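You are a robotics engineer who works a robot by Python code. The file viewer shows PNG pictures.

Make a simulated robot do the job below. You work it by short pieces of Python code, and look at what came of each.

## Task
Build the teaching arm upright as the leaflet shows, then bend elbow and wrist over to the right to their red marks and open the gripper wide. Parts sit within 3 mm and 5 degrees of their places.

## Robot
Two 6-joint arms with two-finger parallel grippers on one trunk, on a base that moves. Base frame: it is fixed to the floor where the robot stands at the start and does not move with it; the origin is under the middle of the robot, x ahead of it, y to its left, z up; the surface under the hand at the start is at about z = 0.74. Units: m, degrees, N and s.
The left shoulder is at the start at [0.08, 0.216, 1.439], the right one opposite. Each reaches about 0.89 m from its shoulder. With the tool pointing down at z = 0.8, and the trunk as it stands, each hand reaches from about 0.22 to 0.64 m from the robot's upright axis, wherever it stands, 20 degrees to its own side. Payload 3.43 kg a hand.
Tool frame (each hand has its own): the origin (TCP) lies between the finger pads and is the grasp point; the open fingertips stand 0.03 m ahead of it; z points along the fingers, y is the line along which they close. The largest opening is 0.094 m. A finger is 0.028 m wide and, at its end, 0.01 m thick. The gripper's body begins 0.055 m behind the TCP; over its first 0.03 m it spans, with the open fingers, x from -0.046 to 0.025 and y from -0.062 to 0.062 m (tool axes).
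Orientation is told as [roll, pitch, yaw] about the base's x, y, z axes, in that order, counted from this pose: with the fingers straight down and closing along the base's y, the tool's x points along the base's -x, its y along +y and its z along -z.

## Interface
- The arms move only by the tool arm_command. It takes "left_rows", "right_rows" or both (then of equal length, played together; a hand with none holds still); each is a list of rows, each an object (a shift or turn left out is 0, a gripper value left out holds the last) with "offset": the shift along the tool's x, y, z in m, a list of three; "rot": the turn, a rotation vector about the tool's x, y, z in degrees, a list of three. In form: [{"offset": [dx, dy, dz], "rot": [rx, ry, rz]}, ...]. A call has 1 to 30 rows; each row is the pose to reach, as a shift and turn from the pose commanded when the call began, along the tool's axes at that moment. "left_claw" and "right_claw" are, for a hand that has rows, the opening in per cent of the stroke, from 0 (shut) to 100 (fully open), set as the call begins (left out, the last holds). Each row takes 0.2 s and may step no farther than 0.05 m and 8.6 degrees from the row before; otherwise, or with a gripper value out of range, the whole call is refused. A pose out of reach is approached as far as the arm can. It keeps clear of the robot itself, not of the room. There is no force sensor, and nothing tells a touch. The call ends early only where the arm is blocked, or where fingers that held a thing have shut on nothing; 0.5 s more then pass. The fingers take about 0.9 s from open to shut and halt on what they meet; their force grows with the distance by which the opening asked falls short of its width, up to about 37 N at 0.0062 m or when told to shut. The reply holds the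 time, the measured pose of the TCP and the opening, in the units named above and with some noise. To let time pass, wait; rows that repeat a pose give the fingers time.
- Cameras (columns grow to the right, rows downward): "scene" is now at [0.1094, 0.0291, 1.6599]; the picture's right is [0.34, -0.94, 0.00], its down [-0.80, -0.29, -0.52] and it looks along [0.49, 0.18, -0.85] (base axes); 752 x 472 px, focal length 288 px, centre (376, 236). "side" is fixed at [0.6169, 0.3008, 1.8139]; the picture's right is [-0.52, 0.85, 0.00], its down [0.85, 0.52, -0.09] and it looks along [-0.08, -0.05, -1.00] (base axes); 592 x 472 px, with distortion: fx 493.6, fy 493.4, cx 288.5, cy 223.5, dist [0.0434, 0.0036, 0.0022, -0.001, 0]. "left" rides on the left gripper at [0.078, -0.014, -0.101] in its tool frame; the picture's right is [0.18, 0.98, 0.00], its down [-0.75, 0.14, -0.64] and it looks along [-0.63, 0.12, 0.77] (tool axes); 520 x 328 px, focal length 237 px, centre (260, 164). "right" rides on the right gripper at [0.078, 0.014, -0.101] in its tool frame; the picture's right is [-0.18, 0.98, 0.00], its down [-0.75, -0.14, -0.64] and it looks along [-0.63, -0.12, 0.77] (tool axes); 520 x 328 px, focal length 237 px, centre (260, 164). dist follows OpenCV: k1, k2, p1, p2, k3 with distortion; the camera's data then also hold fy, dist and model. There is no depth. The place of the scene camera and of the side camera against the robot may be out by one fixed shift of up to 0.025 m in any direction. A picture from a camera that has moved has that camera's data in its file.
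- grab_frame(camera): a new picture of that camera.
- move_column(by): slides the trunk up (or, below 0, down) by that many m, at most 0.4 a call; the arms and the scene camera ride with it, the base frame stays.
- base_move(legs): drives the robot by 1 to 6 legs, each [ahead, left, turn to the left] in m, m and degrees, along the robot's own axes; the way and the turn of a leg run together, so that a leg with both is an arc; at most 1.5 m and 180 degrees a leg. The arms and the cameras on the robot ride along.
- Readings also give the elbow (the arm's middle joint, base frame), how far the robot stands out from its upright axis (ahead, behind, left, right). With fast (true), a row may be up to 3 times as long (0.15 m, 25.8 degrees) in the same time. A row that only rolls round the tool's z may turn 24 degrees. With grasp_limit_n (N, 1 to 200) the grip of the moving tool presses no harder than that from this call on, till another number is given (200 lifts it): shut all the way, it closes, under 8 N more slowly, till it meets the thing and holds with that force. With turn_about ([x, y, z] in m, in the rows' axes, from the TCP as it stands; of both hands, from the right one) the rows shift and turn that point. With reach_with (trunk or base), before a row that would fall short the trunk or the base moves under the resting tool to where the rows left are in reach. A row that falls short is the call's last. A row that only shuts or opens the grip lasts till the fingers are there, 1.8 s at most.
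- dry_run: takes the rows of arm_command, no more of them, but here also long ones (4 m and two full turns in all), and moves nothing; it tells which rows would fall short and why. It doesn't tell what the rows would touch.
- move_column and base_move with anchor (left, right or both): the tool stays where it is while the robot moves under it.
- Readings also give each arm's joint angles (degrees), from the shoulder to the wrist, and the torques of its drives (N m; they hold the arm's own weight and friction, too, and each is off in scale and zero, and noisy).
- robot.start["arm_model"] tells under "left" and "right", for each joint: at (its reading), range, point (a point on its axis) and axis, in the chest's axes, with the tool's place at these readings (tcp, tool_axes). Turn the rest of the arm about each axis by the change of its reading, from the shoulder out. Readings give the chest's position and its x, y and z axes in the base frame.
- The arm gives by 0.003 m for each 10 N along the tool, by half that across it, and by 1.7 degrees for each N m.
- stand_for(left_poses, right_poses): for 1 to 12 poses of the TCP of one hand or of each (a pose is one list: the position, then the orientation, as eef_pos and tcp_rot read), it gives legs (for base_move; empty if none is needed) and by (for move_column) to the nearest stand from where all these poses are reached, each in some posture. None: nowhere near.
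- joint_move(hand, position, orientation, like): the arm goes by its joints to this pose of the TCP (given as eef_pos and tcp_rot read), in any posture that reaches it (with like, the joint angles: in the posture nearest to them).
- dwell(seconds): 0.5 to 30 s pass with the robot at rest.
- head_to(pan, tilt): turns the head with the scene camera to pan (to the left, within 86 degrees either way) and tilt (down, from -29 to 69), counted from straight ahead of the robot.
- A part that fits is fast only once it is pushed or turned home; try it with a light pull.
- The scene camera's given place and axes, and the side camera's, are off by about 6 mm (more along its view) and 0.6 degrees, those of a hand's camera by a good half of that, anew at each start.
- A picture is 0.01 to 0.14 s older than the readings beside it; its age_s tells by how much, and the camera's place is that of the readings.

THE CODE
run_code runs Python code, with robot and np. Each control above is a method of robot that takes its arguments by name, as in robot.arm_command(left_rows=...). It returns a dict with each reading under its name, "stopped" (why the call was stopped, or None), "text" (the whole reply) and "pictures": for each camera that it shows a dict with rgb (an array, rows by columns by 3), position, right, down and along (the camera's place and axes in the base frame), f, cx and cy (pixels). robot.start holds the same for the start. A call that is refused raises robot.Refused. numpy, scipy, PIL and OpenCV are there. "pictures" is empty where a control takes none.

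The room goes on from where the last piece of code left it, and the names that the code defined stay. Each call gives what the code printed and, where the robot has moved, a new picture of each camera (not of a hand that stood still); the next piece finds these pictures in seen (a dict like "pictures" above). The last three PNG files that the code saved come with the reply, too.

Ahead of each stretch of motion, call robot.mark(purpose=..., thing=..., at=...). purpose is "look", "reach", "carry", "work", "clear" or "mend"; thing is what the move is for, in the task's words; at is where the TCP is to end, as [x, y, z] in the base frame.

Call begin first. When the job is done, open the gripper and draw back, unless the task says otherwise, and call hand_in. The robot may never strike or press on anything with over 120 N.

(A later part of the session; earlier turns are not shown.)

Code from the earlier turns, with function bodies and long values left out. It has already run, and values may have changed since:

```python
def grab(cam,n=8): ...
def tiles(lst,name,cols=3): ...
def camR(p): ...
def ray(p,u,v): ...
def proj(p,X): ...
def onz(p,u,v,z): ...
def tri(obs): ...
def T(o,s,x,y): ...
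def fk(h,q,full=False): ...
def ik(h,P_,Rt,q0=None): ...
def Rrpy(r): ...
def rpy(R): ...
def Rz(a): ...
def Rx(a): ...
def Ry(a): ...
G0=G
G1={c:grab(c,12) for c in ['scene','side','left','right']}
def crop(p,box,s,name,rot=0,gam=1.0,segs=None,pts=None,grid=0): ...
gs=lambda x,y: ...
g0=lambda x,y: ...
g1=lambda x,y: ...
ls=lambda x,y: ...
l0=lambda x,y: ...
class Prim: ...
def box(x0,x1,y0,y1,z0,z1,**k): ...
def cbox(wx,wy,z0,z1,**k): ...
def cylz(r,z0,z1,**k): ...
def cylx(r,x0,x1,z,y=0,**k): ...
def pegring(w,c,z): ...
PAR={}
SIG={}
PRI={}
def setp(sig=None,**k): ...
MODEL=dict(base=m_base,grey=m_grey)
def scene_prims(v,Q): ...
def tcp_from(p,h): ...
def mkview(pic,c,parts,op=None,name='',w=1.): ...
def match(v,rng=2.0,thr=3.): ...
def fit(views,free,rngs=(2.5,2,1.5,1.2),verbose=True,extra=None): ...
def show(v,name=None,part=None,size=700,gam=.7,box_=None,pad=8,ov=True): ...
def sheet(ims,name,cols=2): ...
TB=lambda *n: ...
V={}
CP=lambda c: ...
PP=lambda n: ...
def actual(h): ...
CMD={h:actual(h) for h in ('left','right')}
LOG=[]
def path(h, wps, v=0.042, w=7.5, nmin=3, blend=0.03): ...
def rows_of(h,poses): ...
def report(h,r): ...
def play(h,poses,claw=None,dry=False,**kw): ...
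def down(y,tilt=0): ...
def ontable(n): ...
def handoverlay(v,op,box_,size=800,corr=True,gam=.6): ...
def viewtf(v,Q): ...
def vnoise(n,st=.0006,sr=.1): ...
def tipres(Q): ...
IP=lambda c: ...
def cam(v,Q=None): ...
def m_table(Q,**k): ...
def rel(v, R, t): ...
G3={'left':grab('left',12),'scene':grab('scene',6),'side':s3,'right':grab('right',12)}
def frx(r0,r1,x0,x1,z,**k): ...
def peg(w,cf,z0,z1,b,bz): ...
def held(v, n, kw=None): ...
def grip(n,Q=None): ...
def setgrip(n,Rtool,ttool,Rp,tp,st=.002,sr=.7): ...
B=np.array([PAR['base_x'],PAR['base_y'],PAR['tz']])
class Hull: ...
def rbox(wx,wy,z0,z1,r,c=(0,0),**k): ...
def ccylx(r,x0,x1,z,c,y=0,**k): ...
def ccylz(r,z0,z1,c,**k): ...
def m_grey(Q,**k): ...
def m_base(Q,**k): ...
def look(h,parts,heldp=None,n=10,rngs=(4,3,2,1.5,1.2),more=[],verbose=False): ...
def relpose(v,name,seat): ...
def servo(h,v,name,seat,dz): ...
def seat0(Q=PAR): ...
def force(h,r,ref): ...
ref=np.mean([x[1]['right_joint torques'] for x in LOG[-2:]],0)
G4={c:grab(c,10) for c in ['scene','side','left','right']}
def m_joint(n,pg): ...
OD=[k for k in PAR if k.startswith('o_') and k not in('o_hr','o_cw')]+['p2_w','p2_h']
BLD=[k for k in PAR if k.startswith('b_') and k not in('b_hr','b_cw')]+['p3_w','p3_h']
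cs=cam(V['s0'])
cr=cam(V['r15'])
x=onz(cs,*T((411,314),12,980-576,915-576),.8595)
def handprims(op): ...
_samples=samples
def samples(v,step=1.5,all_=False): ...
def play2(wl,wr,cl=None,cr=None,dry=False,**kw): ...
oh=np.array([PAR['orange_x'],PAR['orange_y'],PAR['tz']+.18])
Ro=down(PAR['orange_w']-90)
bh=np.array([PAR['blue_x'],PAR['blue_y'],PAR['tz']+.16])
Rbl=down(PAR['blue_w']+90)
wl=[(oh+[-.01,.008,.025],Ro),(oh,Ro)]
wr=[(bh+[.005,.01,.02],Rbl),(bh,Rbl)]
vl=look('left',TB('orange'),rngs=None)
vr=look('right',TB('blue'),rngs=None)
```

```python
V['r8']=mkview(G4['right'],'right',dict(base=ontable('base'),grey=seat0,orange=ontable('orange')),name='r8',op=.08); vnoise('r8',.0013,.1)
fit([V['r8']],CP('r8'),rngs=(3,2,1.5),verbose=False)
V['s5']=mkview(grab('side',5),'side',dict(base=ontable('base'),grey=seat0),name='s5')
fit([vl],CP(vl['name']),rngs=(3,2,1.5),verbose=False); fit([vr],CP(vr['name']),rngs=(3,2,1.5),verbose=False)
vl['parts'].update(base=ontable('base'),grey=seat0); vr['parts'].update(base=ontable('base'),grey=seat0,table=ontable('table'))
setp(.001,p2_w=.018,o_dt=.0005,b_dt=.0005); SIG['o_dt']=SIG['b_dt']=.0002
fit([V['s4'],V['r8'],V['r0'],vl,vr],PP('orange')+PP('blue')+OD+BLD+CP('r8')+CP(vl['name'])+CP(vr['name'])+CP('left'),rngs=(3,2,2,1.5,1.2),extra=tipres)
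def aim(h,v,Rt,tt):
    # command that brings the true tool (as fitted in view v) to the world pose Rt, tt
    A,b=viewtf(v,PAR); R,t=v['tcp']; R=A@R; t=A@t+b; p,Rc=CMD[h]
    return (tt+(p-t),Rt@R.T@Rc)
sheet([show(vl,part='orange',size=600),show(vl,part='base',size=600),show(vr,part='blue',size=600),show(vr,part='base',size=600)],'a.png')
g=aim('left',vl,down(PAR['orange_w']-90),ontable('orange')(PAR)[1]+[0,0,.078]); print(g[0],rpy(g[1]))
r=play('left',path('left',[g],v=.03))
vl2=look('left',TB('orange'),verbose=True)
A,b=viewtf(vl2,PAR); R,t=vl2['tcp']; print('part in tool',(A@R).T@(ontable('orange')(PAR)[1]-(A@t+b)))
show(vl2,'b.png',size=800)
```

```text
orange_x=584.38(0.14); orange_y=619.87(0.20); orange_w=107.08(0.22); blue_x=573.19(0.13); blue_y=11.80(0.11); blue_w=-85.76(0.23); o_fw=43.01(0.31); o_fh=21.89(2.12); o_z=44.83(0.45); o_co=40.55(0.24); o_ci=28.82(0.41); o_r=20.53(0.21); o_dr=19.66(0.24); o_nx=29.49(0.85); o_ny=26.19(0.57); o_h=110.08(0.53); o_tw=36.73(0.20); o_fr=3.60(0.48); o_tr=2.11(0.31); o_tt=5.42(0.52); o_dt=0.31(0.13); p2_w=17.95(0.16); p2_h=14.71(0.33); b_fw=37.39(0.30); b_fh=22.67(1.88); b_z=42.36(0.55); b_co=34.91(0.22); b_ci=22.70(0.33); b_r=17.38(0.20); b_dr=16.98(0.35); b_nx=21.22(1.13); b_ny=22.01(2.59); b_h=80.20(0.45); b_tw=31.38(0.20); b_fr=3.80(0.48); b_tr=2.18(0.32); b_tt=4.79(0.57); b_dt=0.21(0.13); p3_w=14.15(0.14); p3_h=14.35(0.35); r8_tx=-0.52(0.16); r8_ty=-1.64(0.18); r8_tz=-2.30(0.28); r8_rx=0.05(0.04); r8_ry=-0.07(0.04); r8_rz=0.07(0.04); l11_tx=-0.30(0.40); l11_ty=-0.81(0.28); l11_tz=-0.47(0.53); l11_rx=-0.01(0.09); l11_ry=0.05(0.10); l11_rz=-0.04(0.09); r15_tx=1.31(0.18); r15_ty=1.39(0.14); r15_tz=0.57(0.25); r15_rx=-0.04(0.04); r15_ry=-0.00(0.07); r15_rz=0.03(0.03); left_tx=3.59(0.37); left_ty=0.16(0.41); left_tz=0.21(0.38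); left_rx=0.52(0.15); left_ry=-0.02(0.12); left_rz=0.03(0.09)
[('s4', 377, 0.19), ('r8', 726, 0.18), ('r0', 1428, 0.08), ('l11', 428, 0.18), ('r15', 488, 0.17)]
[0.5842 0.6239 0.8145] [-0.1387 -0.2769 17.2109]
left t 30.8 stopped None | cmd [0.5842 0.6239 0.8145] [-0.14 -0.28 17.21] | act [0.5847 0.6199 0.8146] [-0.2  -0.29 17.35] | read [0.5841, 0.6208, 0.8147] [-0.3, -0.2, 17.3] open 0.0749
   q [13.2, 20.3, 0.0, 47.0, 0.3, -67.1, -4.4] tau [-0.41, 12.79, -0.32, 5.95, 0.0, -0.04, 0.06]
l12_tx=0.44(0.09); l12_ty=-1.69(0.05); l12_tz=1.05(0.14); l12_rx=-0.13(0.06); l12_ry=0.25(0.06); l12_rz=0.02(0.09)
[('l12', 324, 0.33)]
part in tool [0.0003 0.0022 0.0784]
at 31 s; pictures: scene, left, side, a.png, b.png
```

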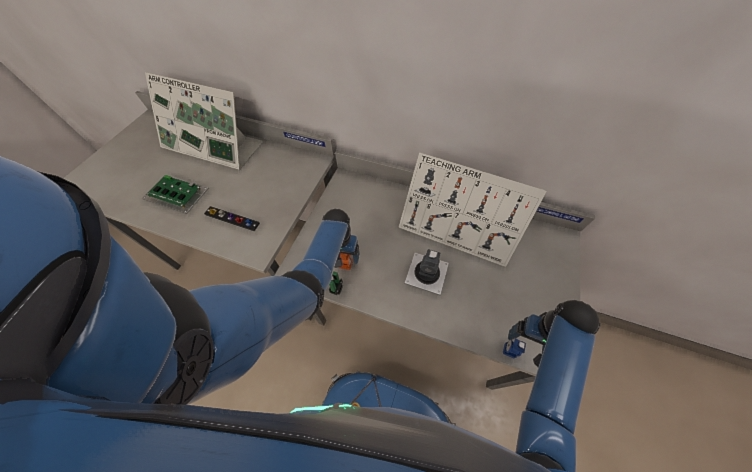

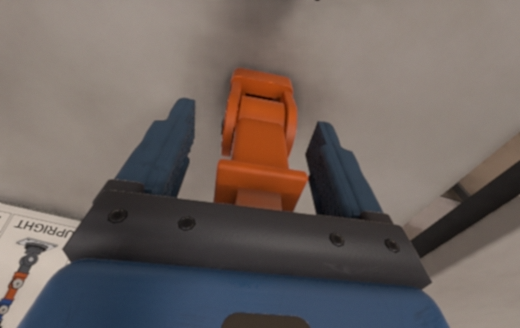

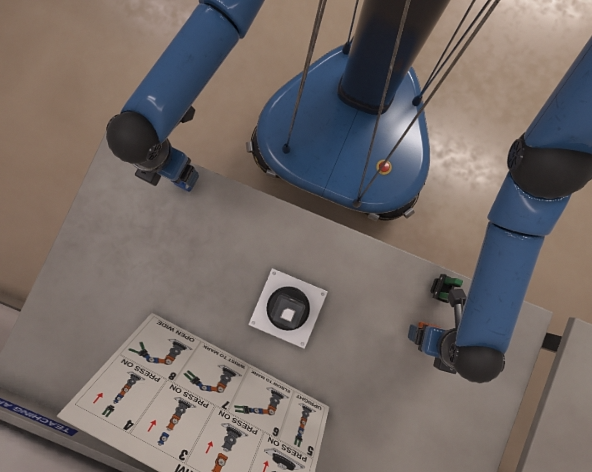

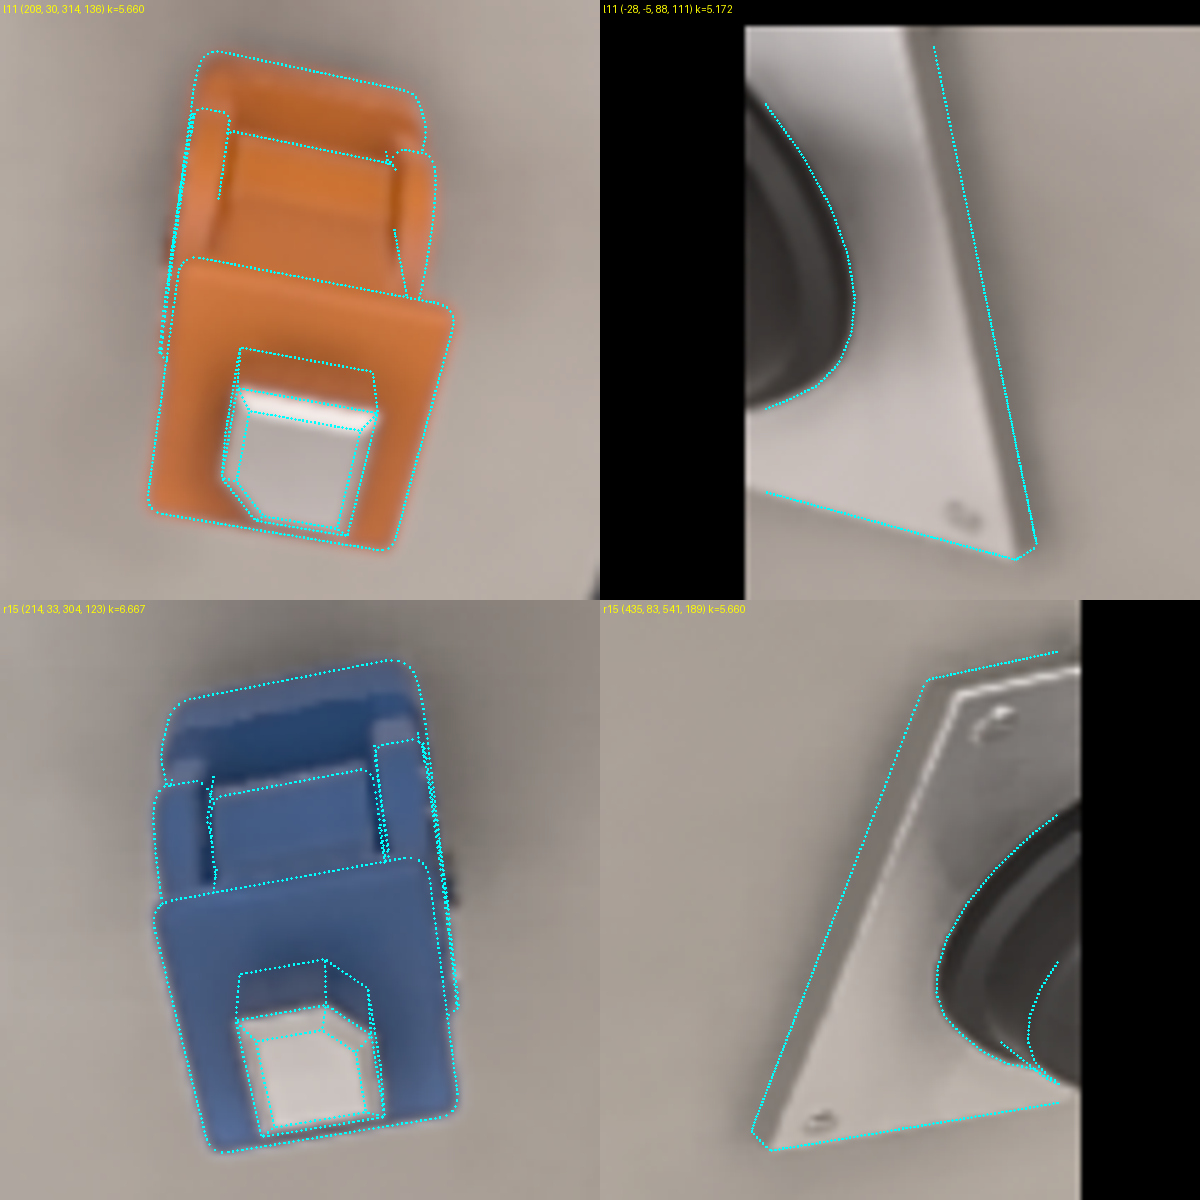

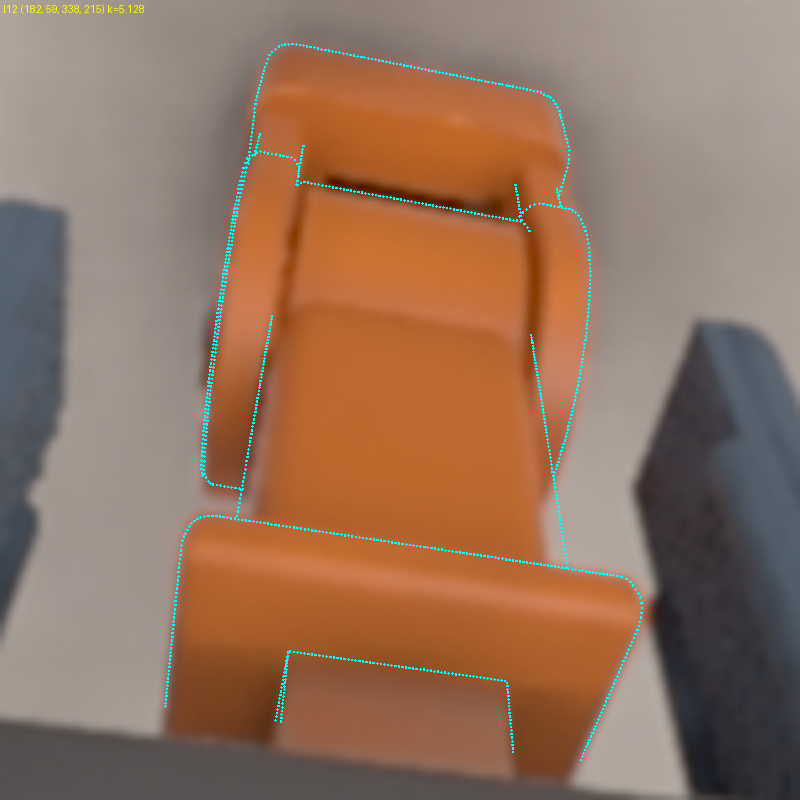

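```python
setp(.001,o_nx=.026)
fit([V['s4'],V['r8'],vl,vl2],PP('orange')+OD+CP('r8')+CP(vl['name'])+CP(vl2['name'])+CP('left'),rngs=(3,2,2,1.5,1.2),extra=tipres)
A,b=viewtf(vl2,PAR); R,t=vl2['tcp']; d=(A@R).T@(ontable('orange')(PAR)[1]-(A@t+b)); print('part in tool',d)
p,Rc=CMD['left']; g=(p+Rc@[0,d[1]*.8,0],Rc)
r=play('left',[g,g],claw=0)
setgrip('gO',down(-90),np.array([0,0,d[2]]),np.eye(3),np.zeros(3))
v=look('left',{},('orange','gO'),verbose=True); print(grip('gO')[1])
show(v,'a.png',size=800)
```

```text
orange_x=584.37(0.14); orange_y=619.79(0.17); orange_w=106.97(0.15); o_fw=42.87(0.26); o_fh=22.13(1.61); o_z=45.41(0.36); o_co=40.43(0.13); o_ci=29.25(0.22); o_r=21.00(0.16); o_dr=19.32(0.23); o_nx=26.16(0.21); o_ny=26.40(0.48); o_h=109.62(0.39); o_tw=36.80(0.17); o_fr=3.80(0.43); o_tr=1.92(0.22); o_tt=5.71(0.31); o_dt=0.17(0.07); p2_w=18.01(0.16); p2_h=14.81(0.30); r8_tx=-0.50(0.16); r8_ty=-1.72(0.18); r8_tz=-2.22(0.27); r8_rx=0.07(0.04); r8_ry=-0.07(0.04); r8_rz=0.07(0.04); l11_tx=-0.47(0.38); l11_ty=-0.97(0.27); l11_tz=-0.56(0.48); l11_rx=0.05(0.08); l11_ry=0.02(0.09); l11_rz=-0.04(0.08); l12_tx=0.22(0.29); l12_ty=-1.87(0.20); l12_tz=0.69(0.42); l12_rx=-0.08(0.08); l12_ry=0.02(0.09); l12_rz=0.01(0.09); left_tx=3.62(0.30); left_ty=0.17(0.38); left_tz=0.09(0.36); left_rx=0.52(0.13); left_ry=-0.04(0.09); left_rz=-0.01(0.08)
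[('s4', 384, 0.2), ('r8', 722, 0.19), ('l11', 425, 0.18), ('l12', 393, 0.18)]
part in tool [0.0004 0.0022 0.0781]
left t 32.1 stopped None | cmd [0.5837 0.6256 0.8145] [-0.14 -0.28 17.21] | act [0.5836 0.6233 0.8144] [-0.08 -0.22 17.29] | read [0.5827, 0.6233, 0.8146] [-0.2, -0.2, 17.3] open 0.0416
   q [13.5, 20.3, 0.0, 47.0, 0.2, -67.2, -4.7] tau [-0.11, 13.09, -0.26, 5.58, 0.1, 0.14, 0.0]
l13_tx=-0.00(1.10); l13_ty=-0.00(1.10); l13_tz=-0.00(1.10); l13_rx=-0.00(0.10); l13_ry=-0.00(0.10); l13_rz=0.00(0.10); gO_tx=1.19(0.10); gO_ty=0.22(0.05); gO_tz=-0.66(0.15); gO_rx=0.72(0.06); gO_ry=-0.14(0.07); gO_rz=-0.31(0.20)
[('l13', 334, 0.28)]
[ 0.001  -0.0008  0.0774]
at 32 s; pictures: scene, left, side, a.png
```

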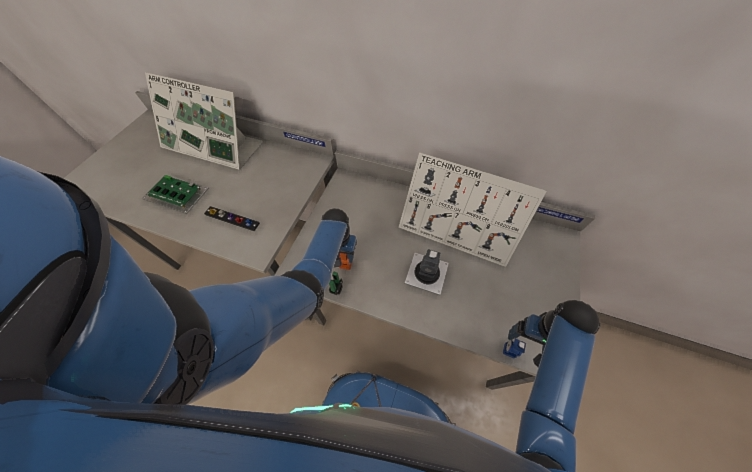

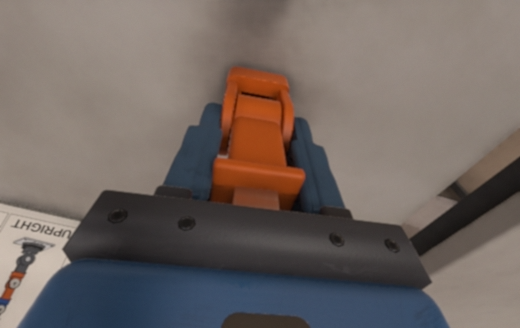

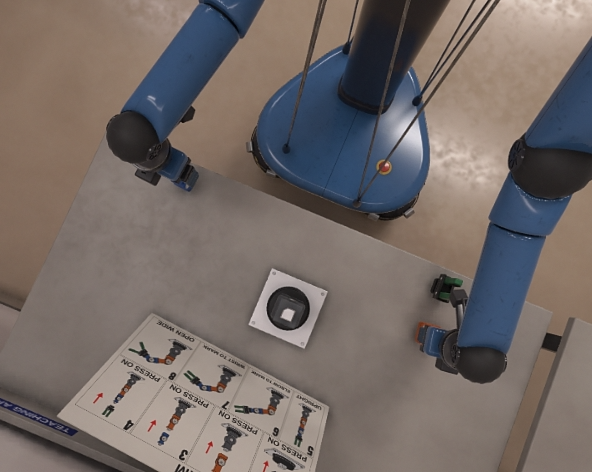

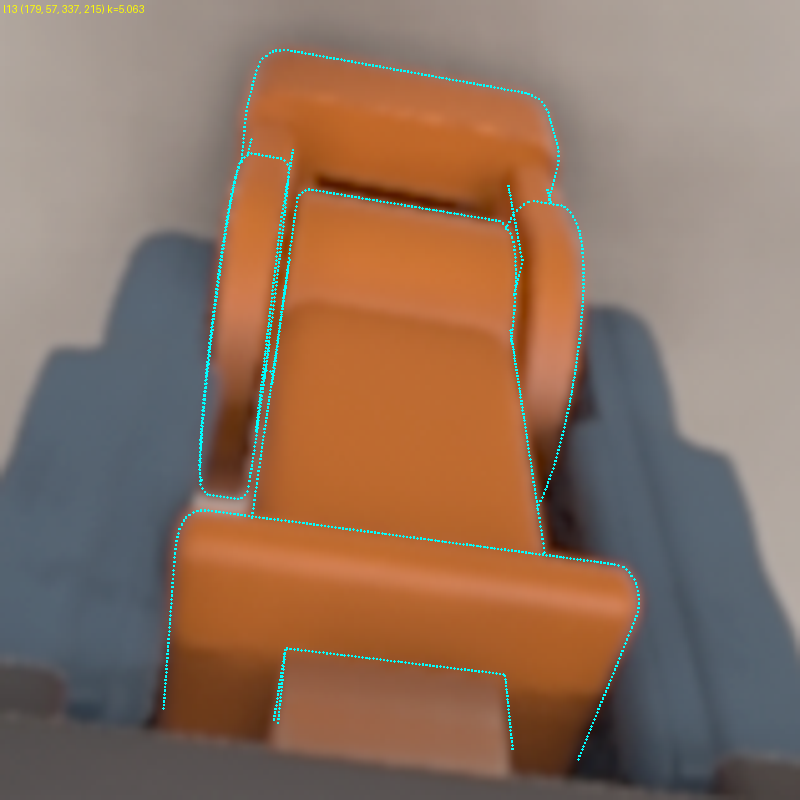

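```python
def seat1(Q=PAR): R,t=seat0(Q); return R,t+[0,0,Q['g_h']]
def toolfor(n,seat,dz):
    Rg_,tg_=grip(n); Rs,ts=seat; R=Rs@Rg_.T; return ts+Rs@[0,0,dz]-R@tg_,R
hov=seat1()[1]+[0,0,.027+.078]; Rh=down(PAR['base_w']-90); p0,R_=CMD['left']
ps=path('left',[(p0+[0,0,.04],R_),(np.array([.61,.55,.97]),down(-15)),(hov+[-.003,.01,.022],down(-78)),(hov,Rh)],v=.04,blend=.025)
play('left',ps,dry=True)
robot.mark(purpose='carry',thing='orange elbow part of the teaching arm',at=(seat1()[1]+[0,0,.078]).tolist())
r=play('left',ps)
TW=dict(base=ontable('base'),grey=seat0)
v=look('left',TW,('orange','gO'),rngs=(5,4,3,2,1.5,1.2),verbose=True); relpose(v,'orange',seat1()); print(grip('gO')[1])
sheet([show(v,size=900),show(v,size=900,ov=False)],'a.png')
```

```text
17 every row is in reach
left t 36.0 stopped None | cmd [0.6908 0.3429 0.9783] [  0.    0.  -81.2] | act [0.6888 0.3387 0.9798] [ -0.13  -0.37 -81.41] | read [0.6885, 0.3413, 0.98] [-0.1, -0.2, -81.5] open 0.0416
   q [-21.4, 29.1, 0.0, 64.0, 0.2, -93.1, -68.5] tau [-0.31, 17.38, -0.4, 6.65, 0.06, 0.15, 0.11]
l14_tx=2.09(0.26); l14_ty=2.15(0.29); l14_tz=-0.83(0.27); l14_rx=0.11(0.08); l14_ry=-0.00(0.06); l14_rz=0.16(0.07); gO_tx=1.52(0.11); gO_ty=0.07(0.05); gO_tz=-0.85(0.17); gO_rx=0.45(0.06); gO_ry=0.08(0.07); gO_rz=0.04(0.22)
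[('l14', 823, 0.22)]
l14 orange vs seat mm [-0.94 -0.84 28.39] deg [-0.18  0.57 -0.09] | view corr mm [np.float64(2.1), np.float64(2.2), np.float64(-0.8)]
[ 0.0016 -0.0005  0.0772]
at 36 s; pictures: scene, left, side, a.png
```

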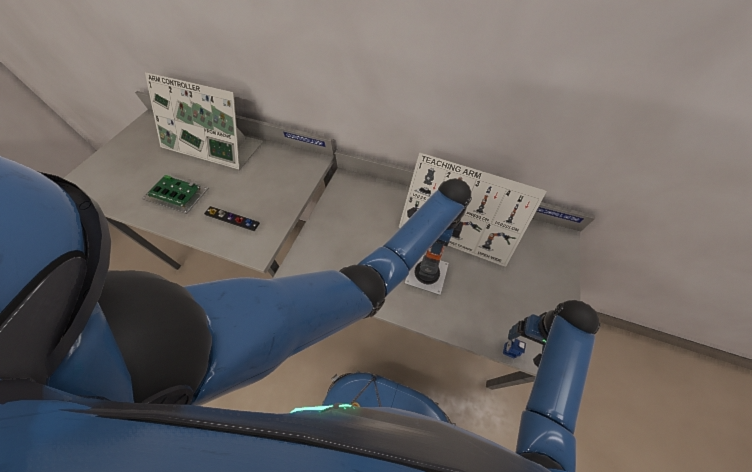

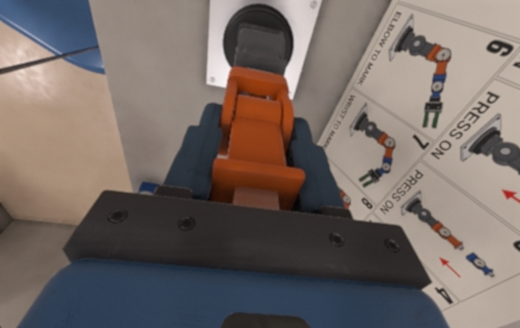

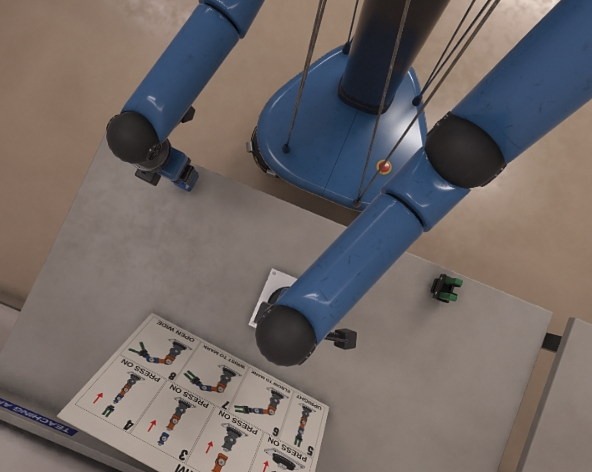

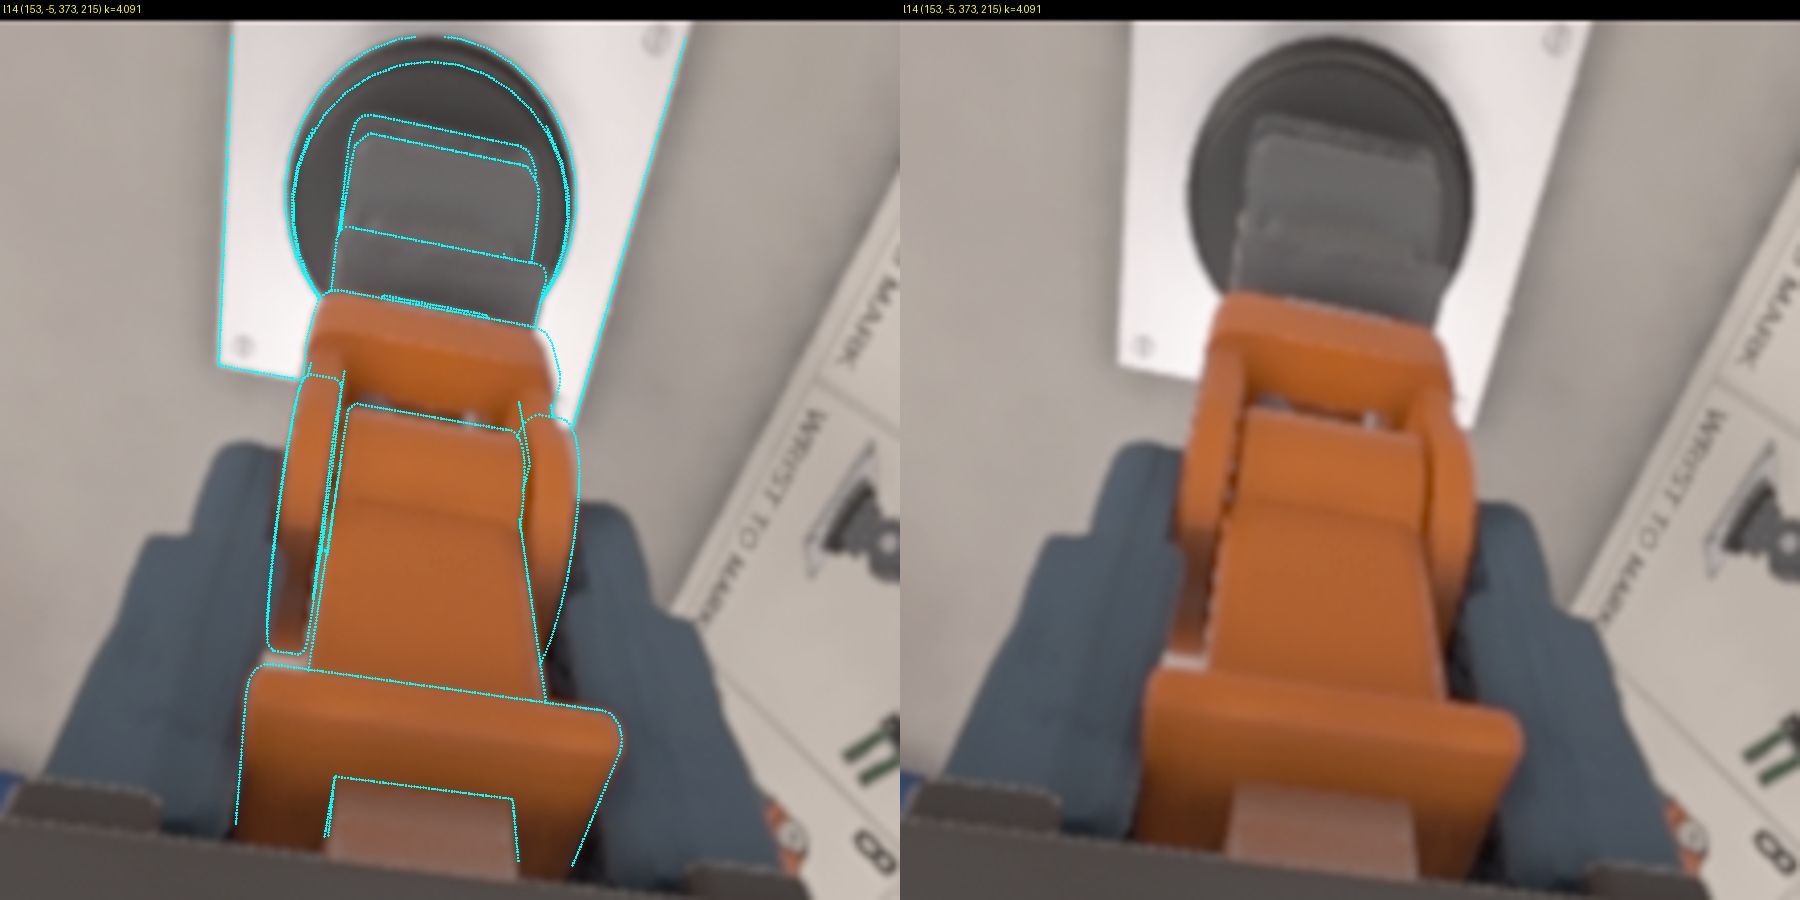

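```python
for k in CP('gO'): PRI[k]=PAR[k]
r=play('left',path('left',[servo('left',v,'orange',seat1(),.0165)],nmin=2))
v=look('left',TW,('orange','gO')); d,e=relpose(v,'orange',seat1())
assert np.hypot(*d[:2])<.0015
ref=np.mean([x[1]['left_joint torques'] for x in LOG[-2:]],0)
robot.mark(purpose='work',thing='press the orange elbow part onto the grey peg',at=(seat1()[1]+[0,0,.078]).tolist())
r=play('left',path('left',[servo('left',v,'orange',seat1(),.012),servo('left',v,'orange',seat1(),-.002)],v=.005,blend=.001)); force('left',r,ref)
neutral=servo('left',v,'orange',seat1(),0) if False else (CMD['left'][0]+[0,0,.002],CMD['left'][1])
v=look('left',TW,('orange','gO')); d,e=relpose(v,'orange',seat1()); print(grip('gO')[1])
show(v,'a.png')
```

```text
left t 36.7 stopped None | cmd [0.6909 0.3436 0.9664] [  0.57   0.18 -81.1 ] | act [0.6878 0.3417 0.9664] [  0.67   0.06 -81.42] | read [0.6893, 0.3425, 0.9674] [0.7, 0.0, -81.4] open 0.0416
   q [-21.4, 28.6, 0.0, 62.6, -0.3, -90.7, -68.4] tau [-0.01, 16.3, -0.19, 7.2, -0.06, 0.08, 0.08]
l15 orange vs seat mm [-1.32  0.82 16.26] deg [-0.06 -0.2  -0.44] | view corr mm [np.float64(1.6), np.float64(0.4), np.float64(0.4)]
Traceback (most recent call last):
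  File "code34", line 5, in <module>
    assert np.hypot(*d[:2])<.0015
           ^^^^^^^^^^^^^^^^^^^^^^
AssertionError
at 37 s; pictures: scene, left, side
```

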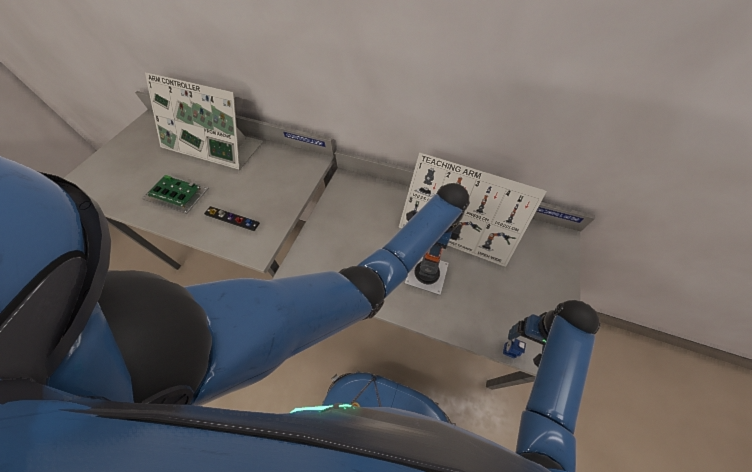

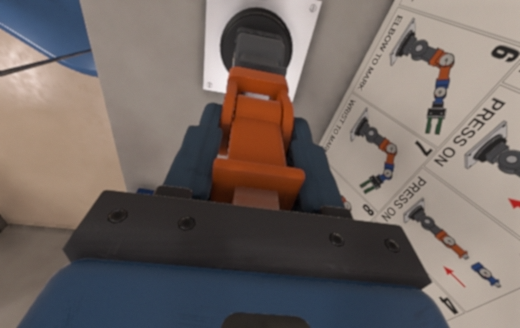

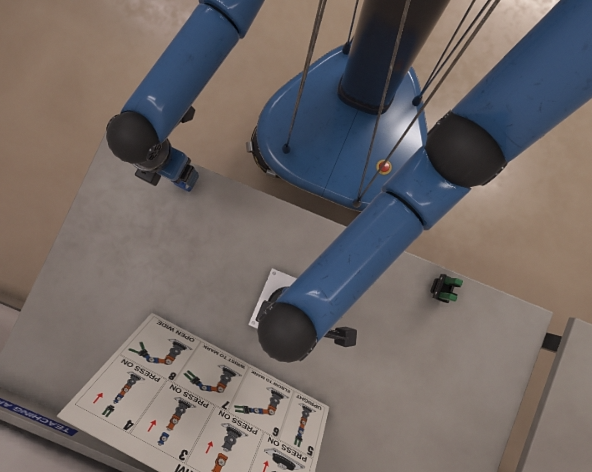

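```python
def shift(h,v,name,seat,dz,gain=1.):
    R,t=v['parts'][name](PAR)[:2]; Rs,ts=seat; p,Rc=CMD[h]; d=ts+Rs@[0,0,dz]-t; d[:2]*=gain
    return (p+d,Rc)
ref=np.mean([x[1]['left_joint torques'] for x in LOG[-2:]],0)
robot.mark(purpose='work',thing='press the orange elbow part onto the grey peg',at=(seat1()[1]+[0,0,.078]).tolist())
neutral=shift('left',v,'orange',seat1(),0)
r=play('left',[shift('left',v,'orange',seat1(),z) for z in (.0155,.0135,.010,.005,.0,-.002)]); force('left',r,ref)
v=look('left',TW,('orange','gO')); d,e=relpose(v,'orange',seat1()); print(grip('gO')[1])
show(v,'a.png')
```

```text
left t 38.4 stopped None | cmd [0.6924 0.3429 0.9482] [  0.57   0.18 -81.1 ] | act [0.6904 0.3415 0.9508] [  0.42   0.17 -81.31] | read [0.6908, 0.3427, 0.9504] [0.6, 0.1, -81.4] open 0.0416
   q [-21.4, 29.8, 0.0, 57.5, -0.3, -87.0, -68.4] tau [-0.96, 15.28, -0.24, 6.03, 0.24, 1.01, 0.1]
   force on tool (ahead,left,up) [-3.6  2.7  7.1] dtau [-0.8  -1.56 -0.9   0.24  0.9   0.01]
l16 orange vs seat mm [ 1.07  0.51 -0.08] deg [ 0.02  0.11 -0.12] | view corr mm [np.float64(1.8), np.float64(0.8), np.float64(-0.3)]
[ 0.0011 -0.0007  0.0772]
at 38 s; pictures: scene, left, side, a.png
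```

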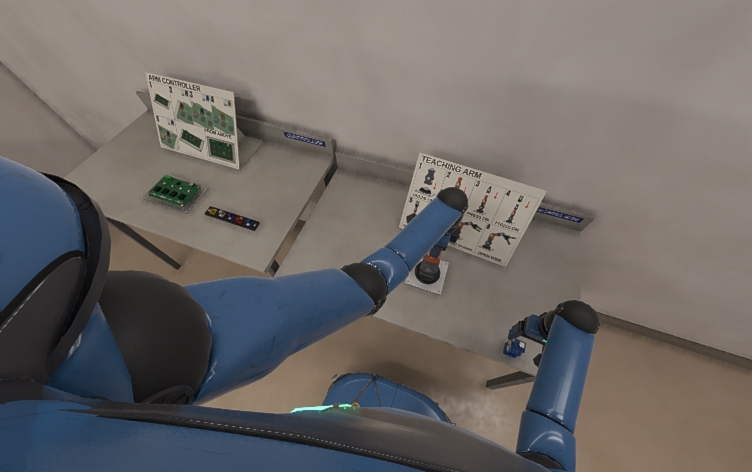

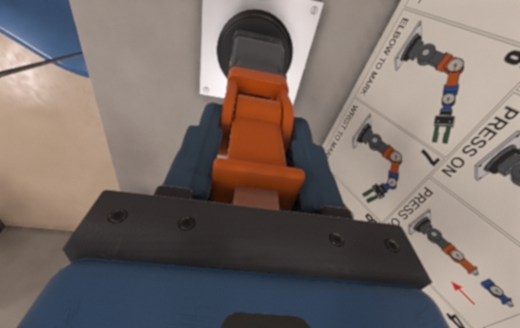

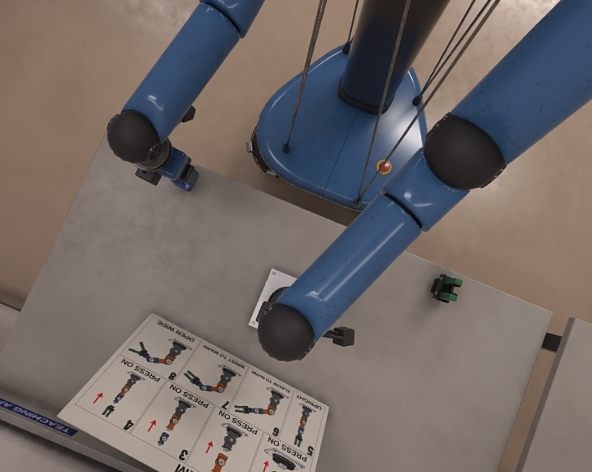

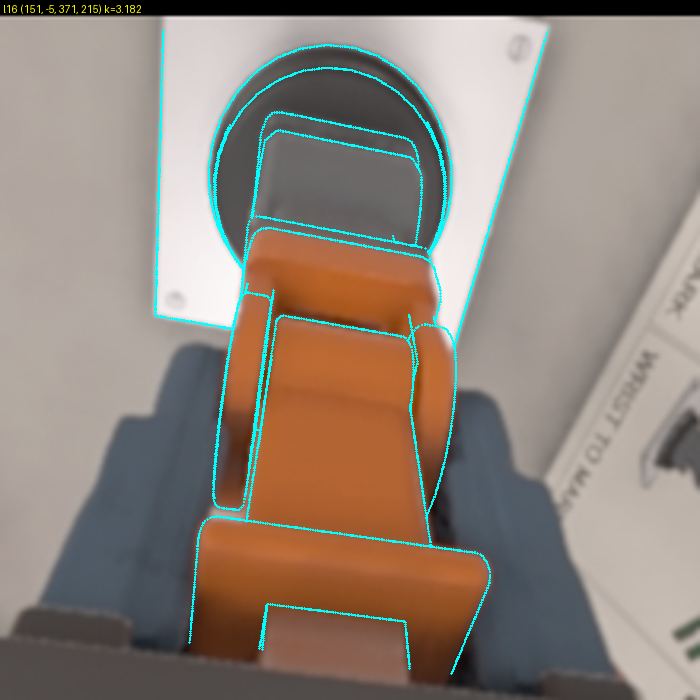

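```python
A_=Rz(PAR['base_w'])[:,0]; B_=Rz(PAR['base_w'])[:,1]
pn,Rn=neutral; pn=pn-.001*A_
r=play('left',path('left',[(pn+[0,0,-.009]-.0005*A_,Rn)],v=.004)); force('left',r,ref)
v=look('left',TW,('orange','gO')); d1,e=relpose(v,'orange',seat1()); print(grip('gO')[1])
robot.mark(purpose='work',thing='try the orange elbow part with a light pull',at=(seat1()[1]+[0,0,.078]).tolist())
r=play('left',path('left',[(pn+[0,0,.003],Rn)],v=.008)); force('left',r,ref)
v=look('left',TW,('orange','gO')); d2,e=relpose(v,'orange',seat1()); print(grip('gO')[1])
show(v,'a.png')
```

```text
left t 39.3 stopped None | cmd [0.6909 0.3427 0.9412] [  0.57   0.18 -81.1 ] | act [0.6902 0.3415 0.9507] [  0.49   0.17 -81.31] | read [0.6907, 0.3426, 0.9504] [0.7, 0.1, -81.4] open 0.0416
   q [-21.3, 30.0, 0.0, 57.1, -0.3, -86.7, -68.4] tau [-1.59, 8.99, -0.23, 1.18, 0.39, 1.15, 0.06]
   force on tool (ahead,left,up) [-4.2  3.7 21. ] dtau [-1.43 -7.85 -5.75  0.39  1.03 -0.04]
l17 orange vs seat mm [ 1.02  0.53 -0.08] deg [ 0.02  0.07 -0.08] | view corr mm [np.float64(1.9), np.float64(0.8), np.float64(-0.3)]
[ 0.0011 -0.0007  0.0772]
left t 40.4 stopped None | cmd [0.6914 0.3428 0.9532] [  0.57   0.18 -81.1 ] | act [0.6905 0.3426 0.9511] [  0.63   0.12 -81.27] | read [0.6905, 0.3426, 0.9504] [0.7, 0.1, -81.4] open 0.0416
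   q [-21.4, 29.1, 0.0, 59.0, -0.4, -87.5, -68.3] tau [-2.65, 19.97, -0.33, 8.99, 0.92, -0.57, 0.07]
   force on tool (ahead,left,up) [ 4.9  3.  -9.4] dtau [-2.49  3.13  2.06  0.92 -0.68 -0.02]
l18 orange vs seat mm [0.98 0.6  0.03] deg [-0.02 -0.01 -0.1 ] | view corr mm [np.float64(1.4), np.float64(-0.2), np.float64(-0.6)]
[ 0.0011 -0.0007  0.0772]
at 40 s; pictures: scene, side, a.png
```

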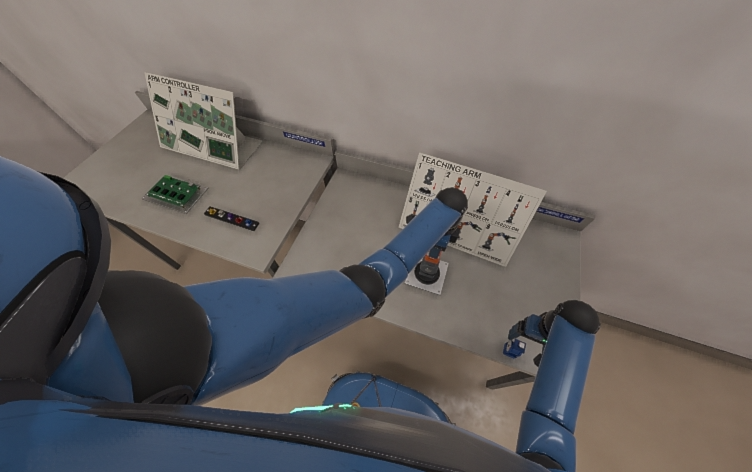

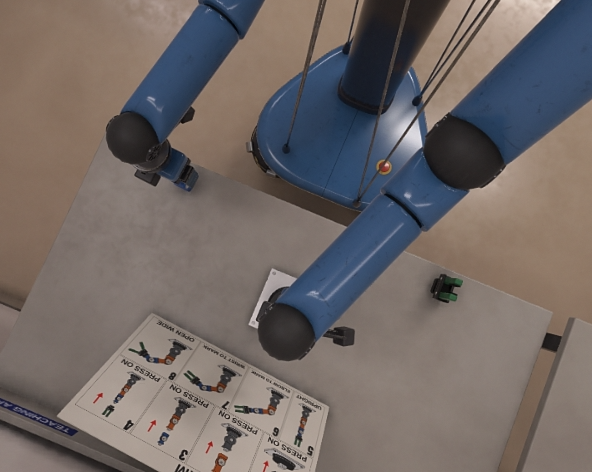

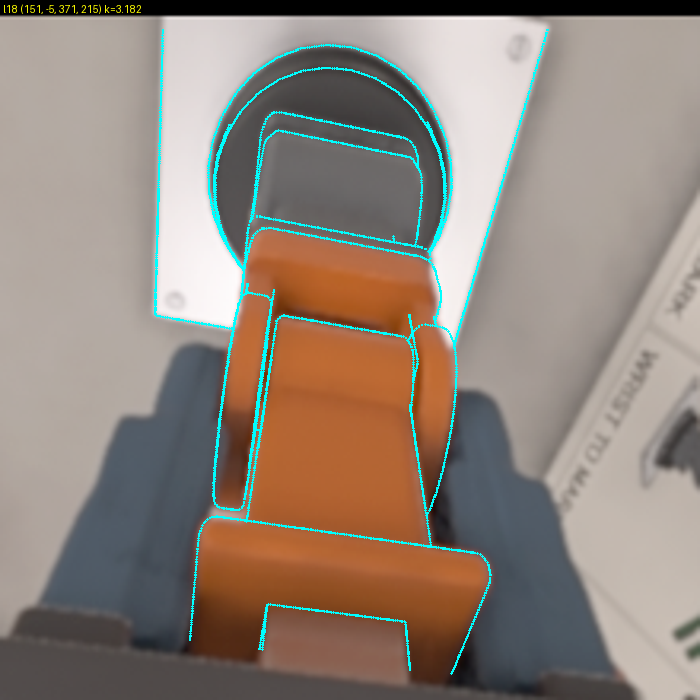

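```python
def chest(r):
    ax=np.array(r['chest axes']); return ax.T,np.array(r['chest position'])
CH=(Rz(8.37),np.array([.1279,.2359,1.5040]))
def ikw(h,p,R,q0=None,dz=0):
    return ik(h,CH[0].T@(np.array(p)-CH[1]-[0,0,dz]),CH[0].T@R,q0)
for tilt in (0,10,20,30,45):
    print(tilt,[ (z,ikw('left',[B[0],B[1],z],down(-81.2,tilt))[0].round(0)[[4,5,6]].tolist(),round(ikw('left',[B[0],B[1],z],down(-81.2,tilt))[1],1)) for z in (1.115,1.135,1.15,1.17)],ikw('left',[.49,.595,.79],down(12,tilt)))
def m_green(Q,a1=0,a2=0,**k):
    g=lambda s:Q['n_'+s]
    L=[rbox(g('fw'),g('fw'),0,g('z0')+.002,g('fr'),name='foot'),rbox(g('px'),g('py'),g('z0'),g('z0')+.006,.0012,name='floor',use=False)]
    for s in (1,-1): L.append(rbox(g('ct'),g('py'),g('z0'),g('z1'),.0012,c=(s*(g('px')-g('ct'))/2,0),name='cheek'))
    for s,a in ((1,a1),(-1,a2)):
        c=np.array([0,s*g('jy'),g('pz')]); R=Rx(-s*a)
        L.append(rbox(g('jx'),g('jt'),g('pz')-.004,g('h'),.002,c=(0,s*g('jy')),name='jaw').tf(R,c-R@c))
        y0,y1=sorted((s*(g('jy')-g('jt')/2),s*(g('jy')-g('jt')/2-g('pt'))))
        L.append(box(-g('jx')/2+.001,g('jx')/2-.001,y0,y1,g('h')-g('pl'),g('h')-.001,name='pad',use=True).tf(R,c-R@c))
        L.append(cylx(.0022,-g('px')/2-.0006,-g('px')/2-.00059,g('pz'),y=s*g('jy'),name='pin',use=False))
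    return L
MODEL['green']=m_green
setp(.003,n_fw=.0314,n_z0=.02,n_px=.029,n_py=.052,n_z1=.044,n_jy=.016,n_pz=.035,n_jx=.016,n_jt=.010,n_h=.099,n_pl=.022); setp(.001,n_ct=.004); setp(.0005,n_fr=.003,n_pt=.001)
ND=[k for k in PAR if k.startswith('n_') and k!='n_pz']
cs=cam(V['s4']); a1=onz(cs,*T((423,264),12,430,786-576),.836); a2=onz(cs,*T((423,264),12,368,980-576),.836); print(a1,a2)
setp(.01,green_x=(a1+a2)[0]/2,green_y=(a1+a2)[1]/2); setp(5,green_w=103)
V['s4']['parts'].update(TB('green'))
for k in ('l0','l1','l3','l4'):
    V[k]['parts']=TB('green'); vnoise(k,.0015,.12); V[k]['occ']=[p.tf(*V[k]['tcp']) for p in handprims(.094)]
LV=['l0','l1','l3','l4']
fit([V[k] for k in LV+['s4']],PP('green')+sum([CP(k) for k in LV],[]),rngs=(4,3,2),verbose=False)
fit([V[k] for k in LV+['s4']],PP('green')+ND+sum([CP(k) for k in LV],[]),rngs=(3,2.5,2,1.5,1.2))
sheet([show(V[k],part='green',size=600) for k in LV+['s4']],'a.png',3)
```

```text
0 [(1.115, [0.0, -115.0, -68.0], np.float64(0.9)), (1.135, [0.0, -115.0, -68.0], np.float64(11.8)), (1.15, [0.0, -115.0, -68.0], np.float64(19.6)), (1.17, [0.0, -115.0, -68.0], np.float64(29.8))] (array([ 14.748 ,   3.5872,   0.    ,  65.108 ,   0.0053, -68.7119, -11.1159]), np.float64(3.6321756866193465e-13))
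10 [(1.115, [10.0, -113.0, -68.0], np.float64(0.0)), (1.135, [11.0, -115.0, -67.0], np.float64(2.3)), (1.15, [11.0, -115.0, -67.0], np.float64(9.9)), (1.17, [12.0, -115.0, -66.0], np.float64(19.7))] (array([ 16.0288,  -2.0165,   0.    ,  70.9152,   2.4937, -59.168 , -13.4903]), np.float64(3.047739490044053e-13))
20 [(1.115, [21.0, -109.0, -68.0], np.float64(0.0)), (1.135, [21.0, -112.0, -67.0], np.float64(0.0)), (1.15, [21.0, -114.0, -66.0], np.float64(0.0)), (1.17, [22.0, -115.0, -65.0], np.float64(7.1))] (array([ 17.5818,  -6.5794,   0.    ,  73.7514,   6.3848, -47.9114, -17.4251]), np.float64(2.9717894994935195e-13))
30 [(1.115, [31.0, -106.0, -69.0], np.float64(0.0)), (1.135, [31.0, -108.0, -67.0], np.float64(0.0)), (1.15, [32.0, -110.0, -66.0], np.float64(0.0)), (1.17, [32.0, -113.0, -64.0], np.float64(0.0))] (array([ 19.43  ,  -9.9839,   0.    ,  73.8024,  13.5498, -35.5432, -24.8595]), np.float64(5.640329885132868e-13))
45 [(1.115, [46.0, -100.0, -72.0], np.float64(0.0)), (1.135, [46.0, -102.0, -70.0], np.float64(0.0)), (1.15, [46.0, -104.0, -68.0], np.float64(0.0)), (1.17, [47.0, -106.0, -66.0], np.float64(0.0))] (array([ 22.7202, -12.394 ,   0.    ,  68.6181,  46.8978, -18.4748, -59.1307]), np.float64(2.7995953088795145e-13))
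[0.4684 0.5937 0.836 ] [0.5005 0.6005 0.836 ]
green_x=485.99(0.18); green_y=595.45(0.20); green_w=100.01(0.17); n_fw=32.22(0.34); n_z0=20.09(0.29); n_px=26.63(0.22); n_py=52.37(0.20); n_z1=46.79(0.26); n_jy=15.35(0.06); n_jx=15.08(0.16); n_jt=11.80(0.12); n_h=104.30(0.30); n_pl=22.24(2.94); n_ct=5.25(0.24); n_fr=3.23(0.42); n_pt=1.41(0.16); l0_tx=0.29(0.79); l0_ty=-0.82(0.59); l0_tz=1.59(0.89); l0_rx=-0.11(0.10); l0_ry=-0.09(0.11); l0_rz=-0.04(0.11); l1_tx=0.85(0.62); l1_ty=-2.07(0.58); l1_tz=0.26(0.77); l1_rx=0.07(0.09); l1_ry=-0.17(0.10); l1_rz=-0.01(0.11); l3_tx=1.14(0.55); l3_ty=-3.88(0.48); l3_tz=1.00(0.66); l3_rx=0.11(0.09); l3_ry=-0.21(0.10); l3_rz=0.01(0.11); l4_tx=0.42(0.70); l4_ty=-0.89(0.65); l4_tz=2.15(0.92); l4_rx=0.04(0.09); l4_ry=-0.12(0.10); l4_rz=0.02(0.11)
[('l0', 192, 0.28), ('l1', 301, 0.19), ('l3', 295, 0.17), ('l4', 240, 0.23), ('s4', 514, 0.2)]
at 40 s; pictures: a.png
```

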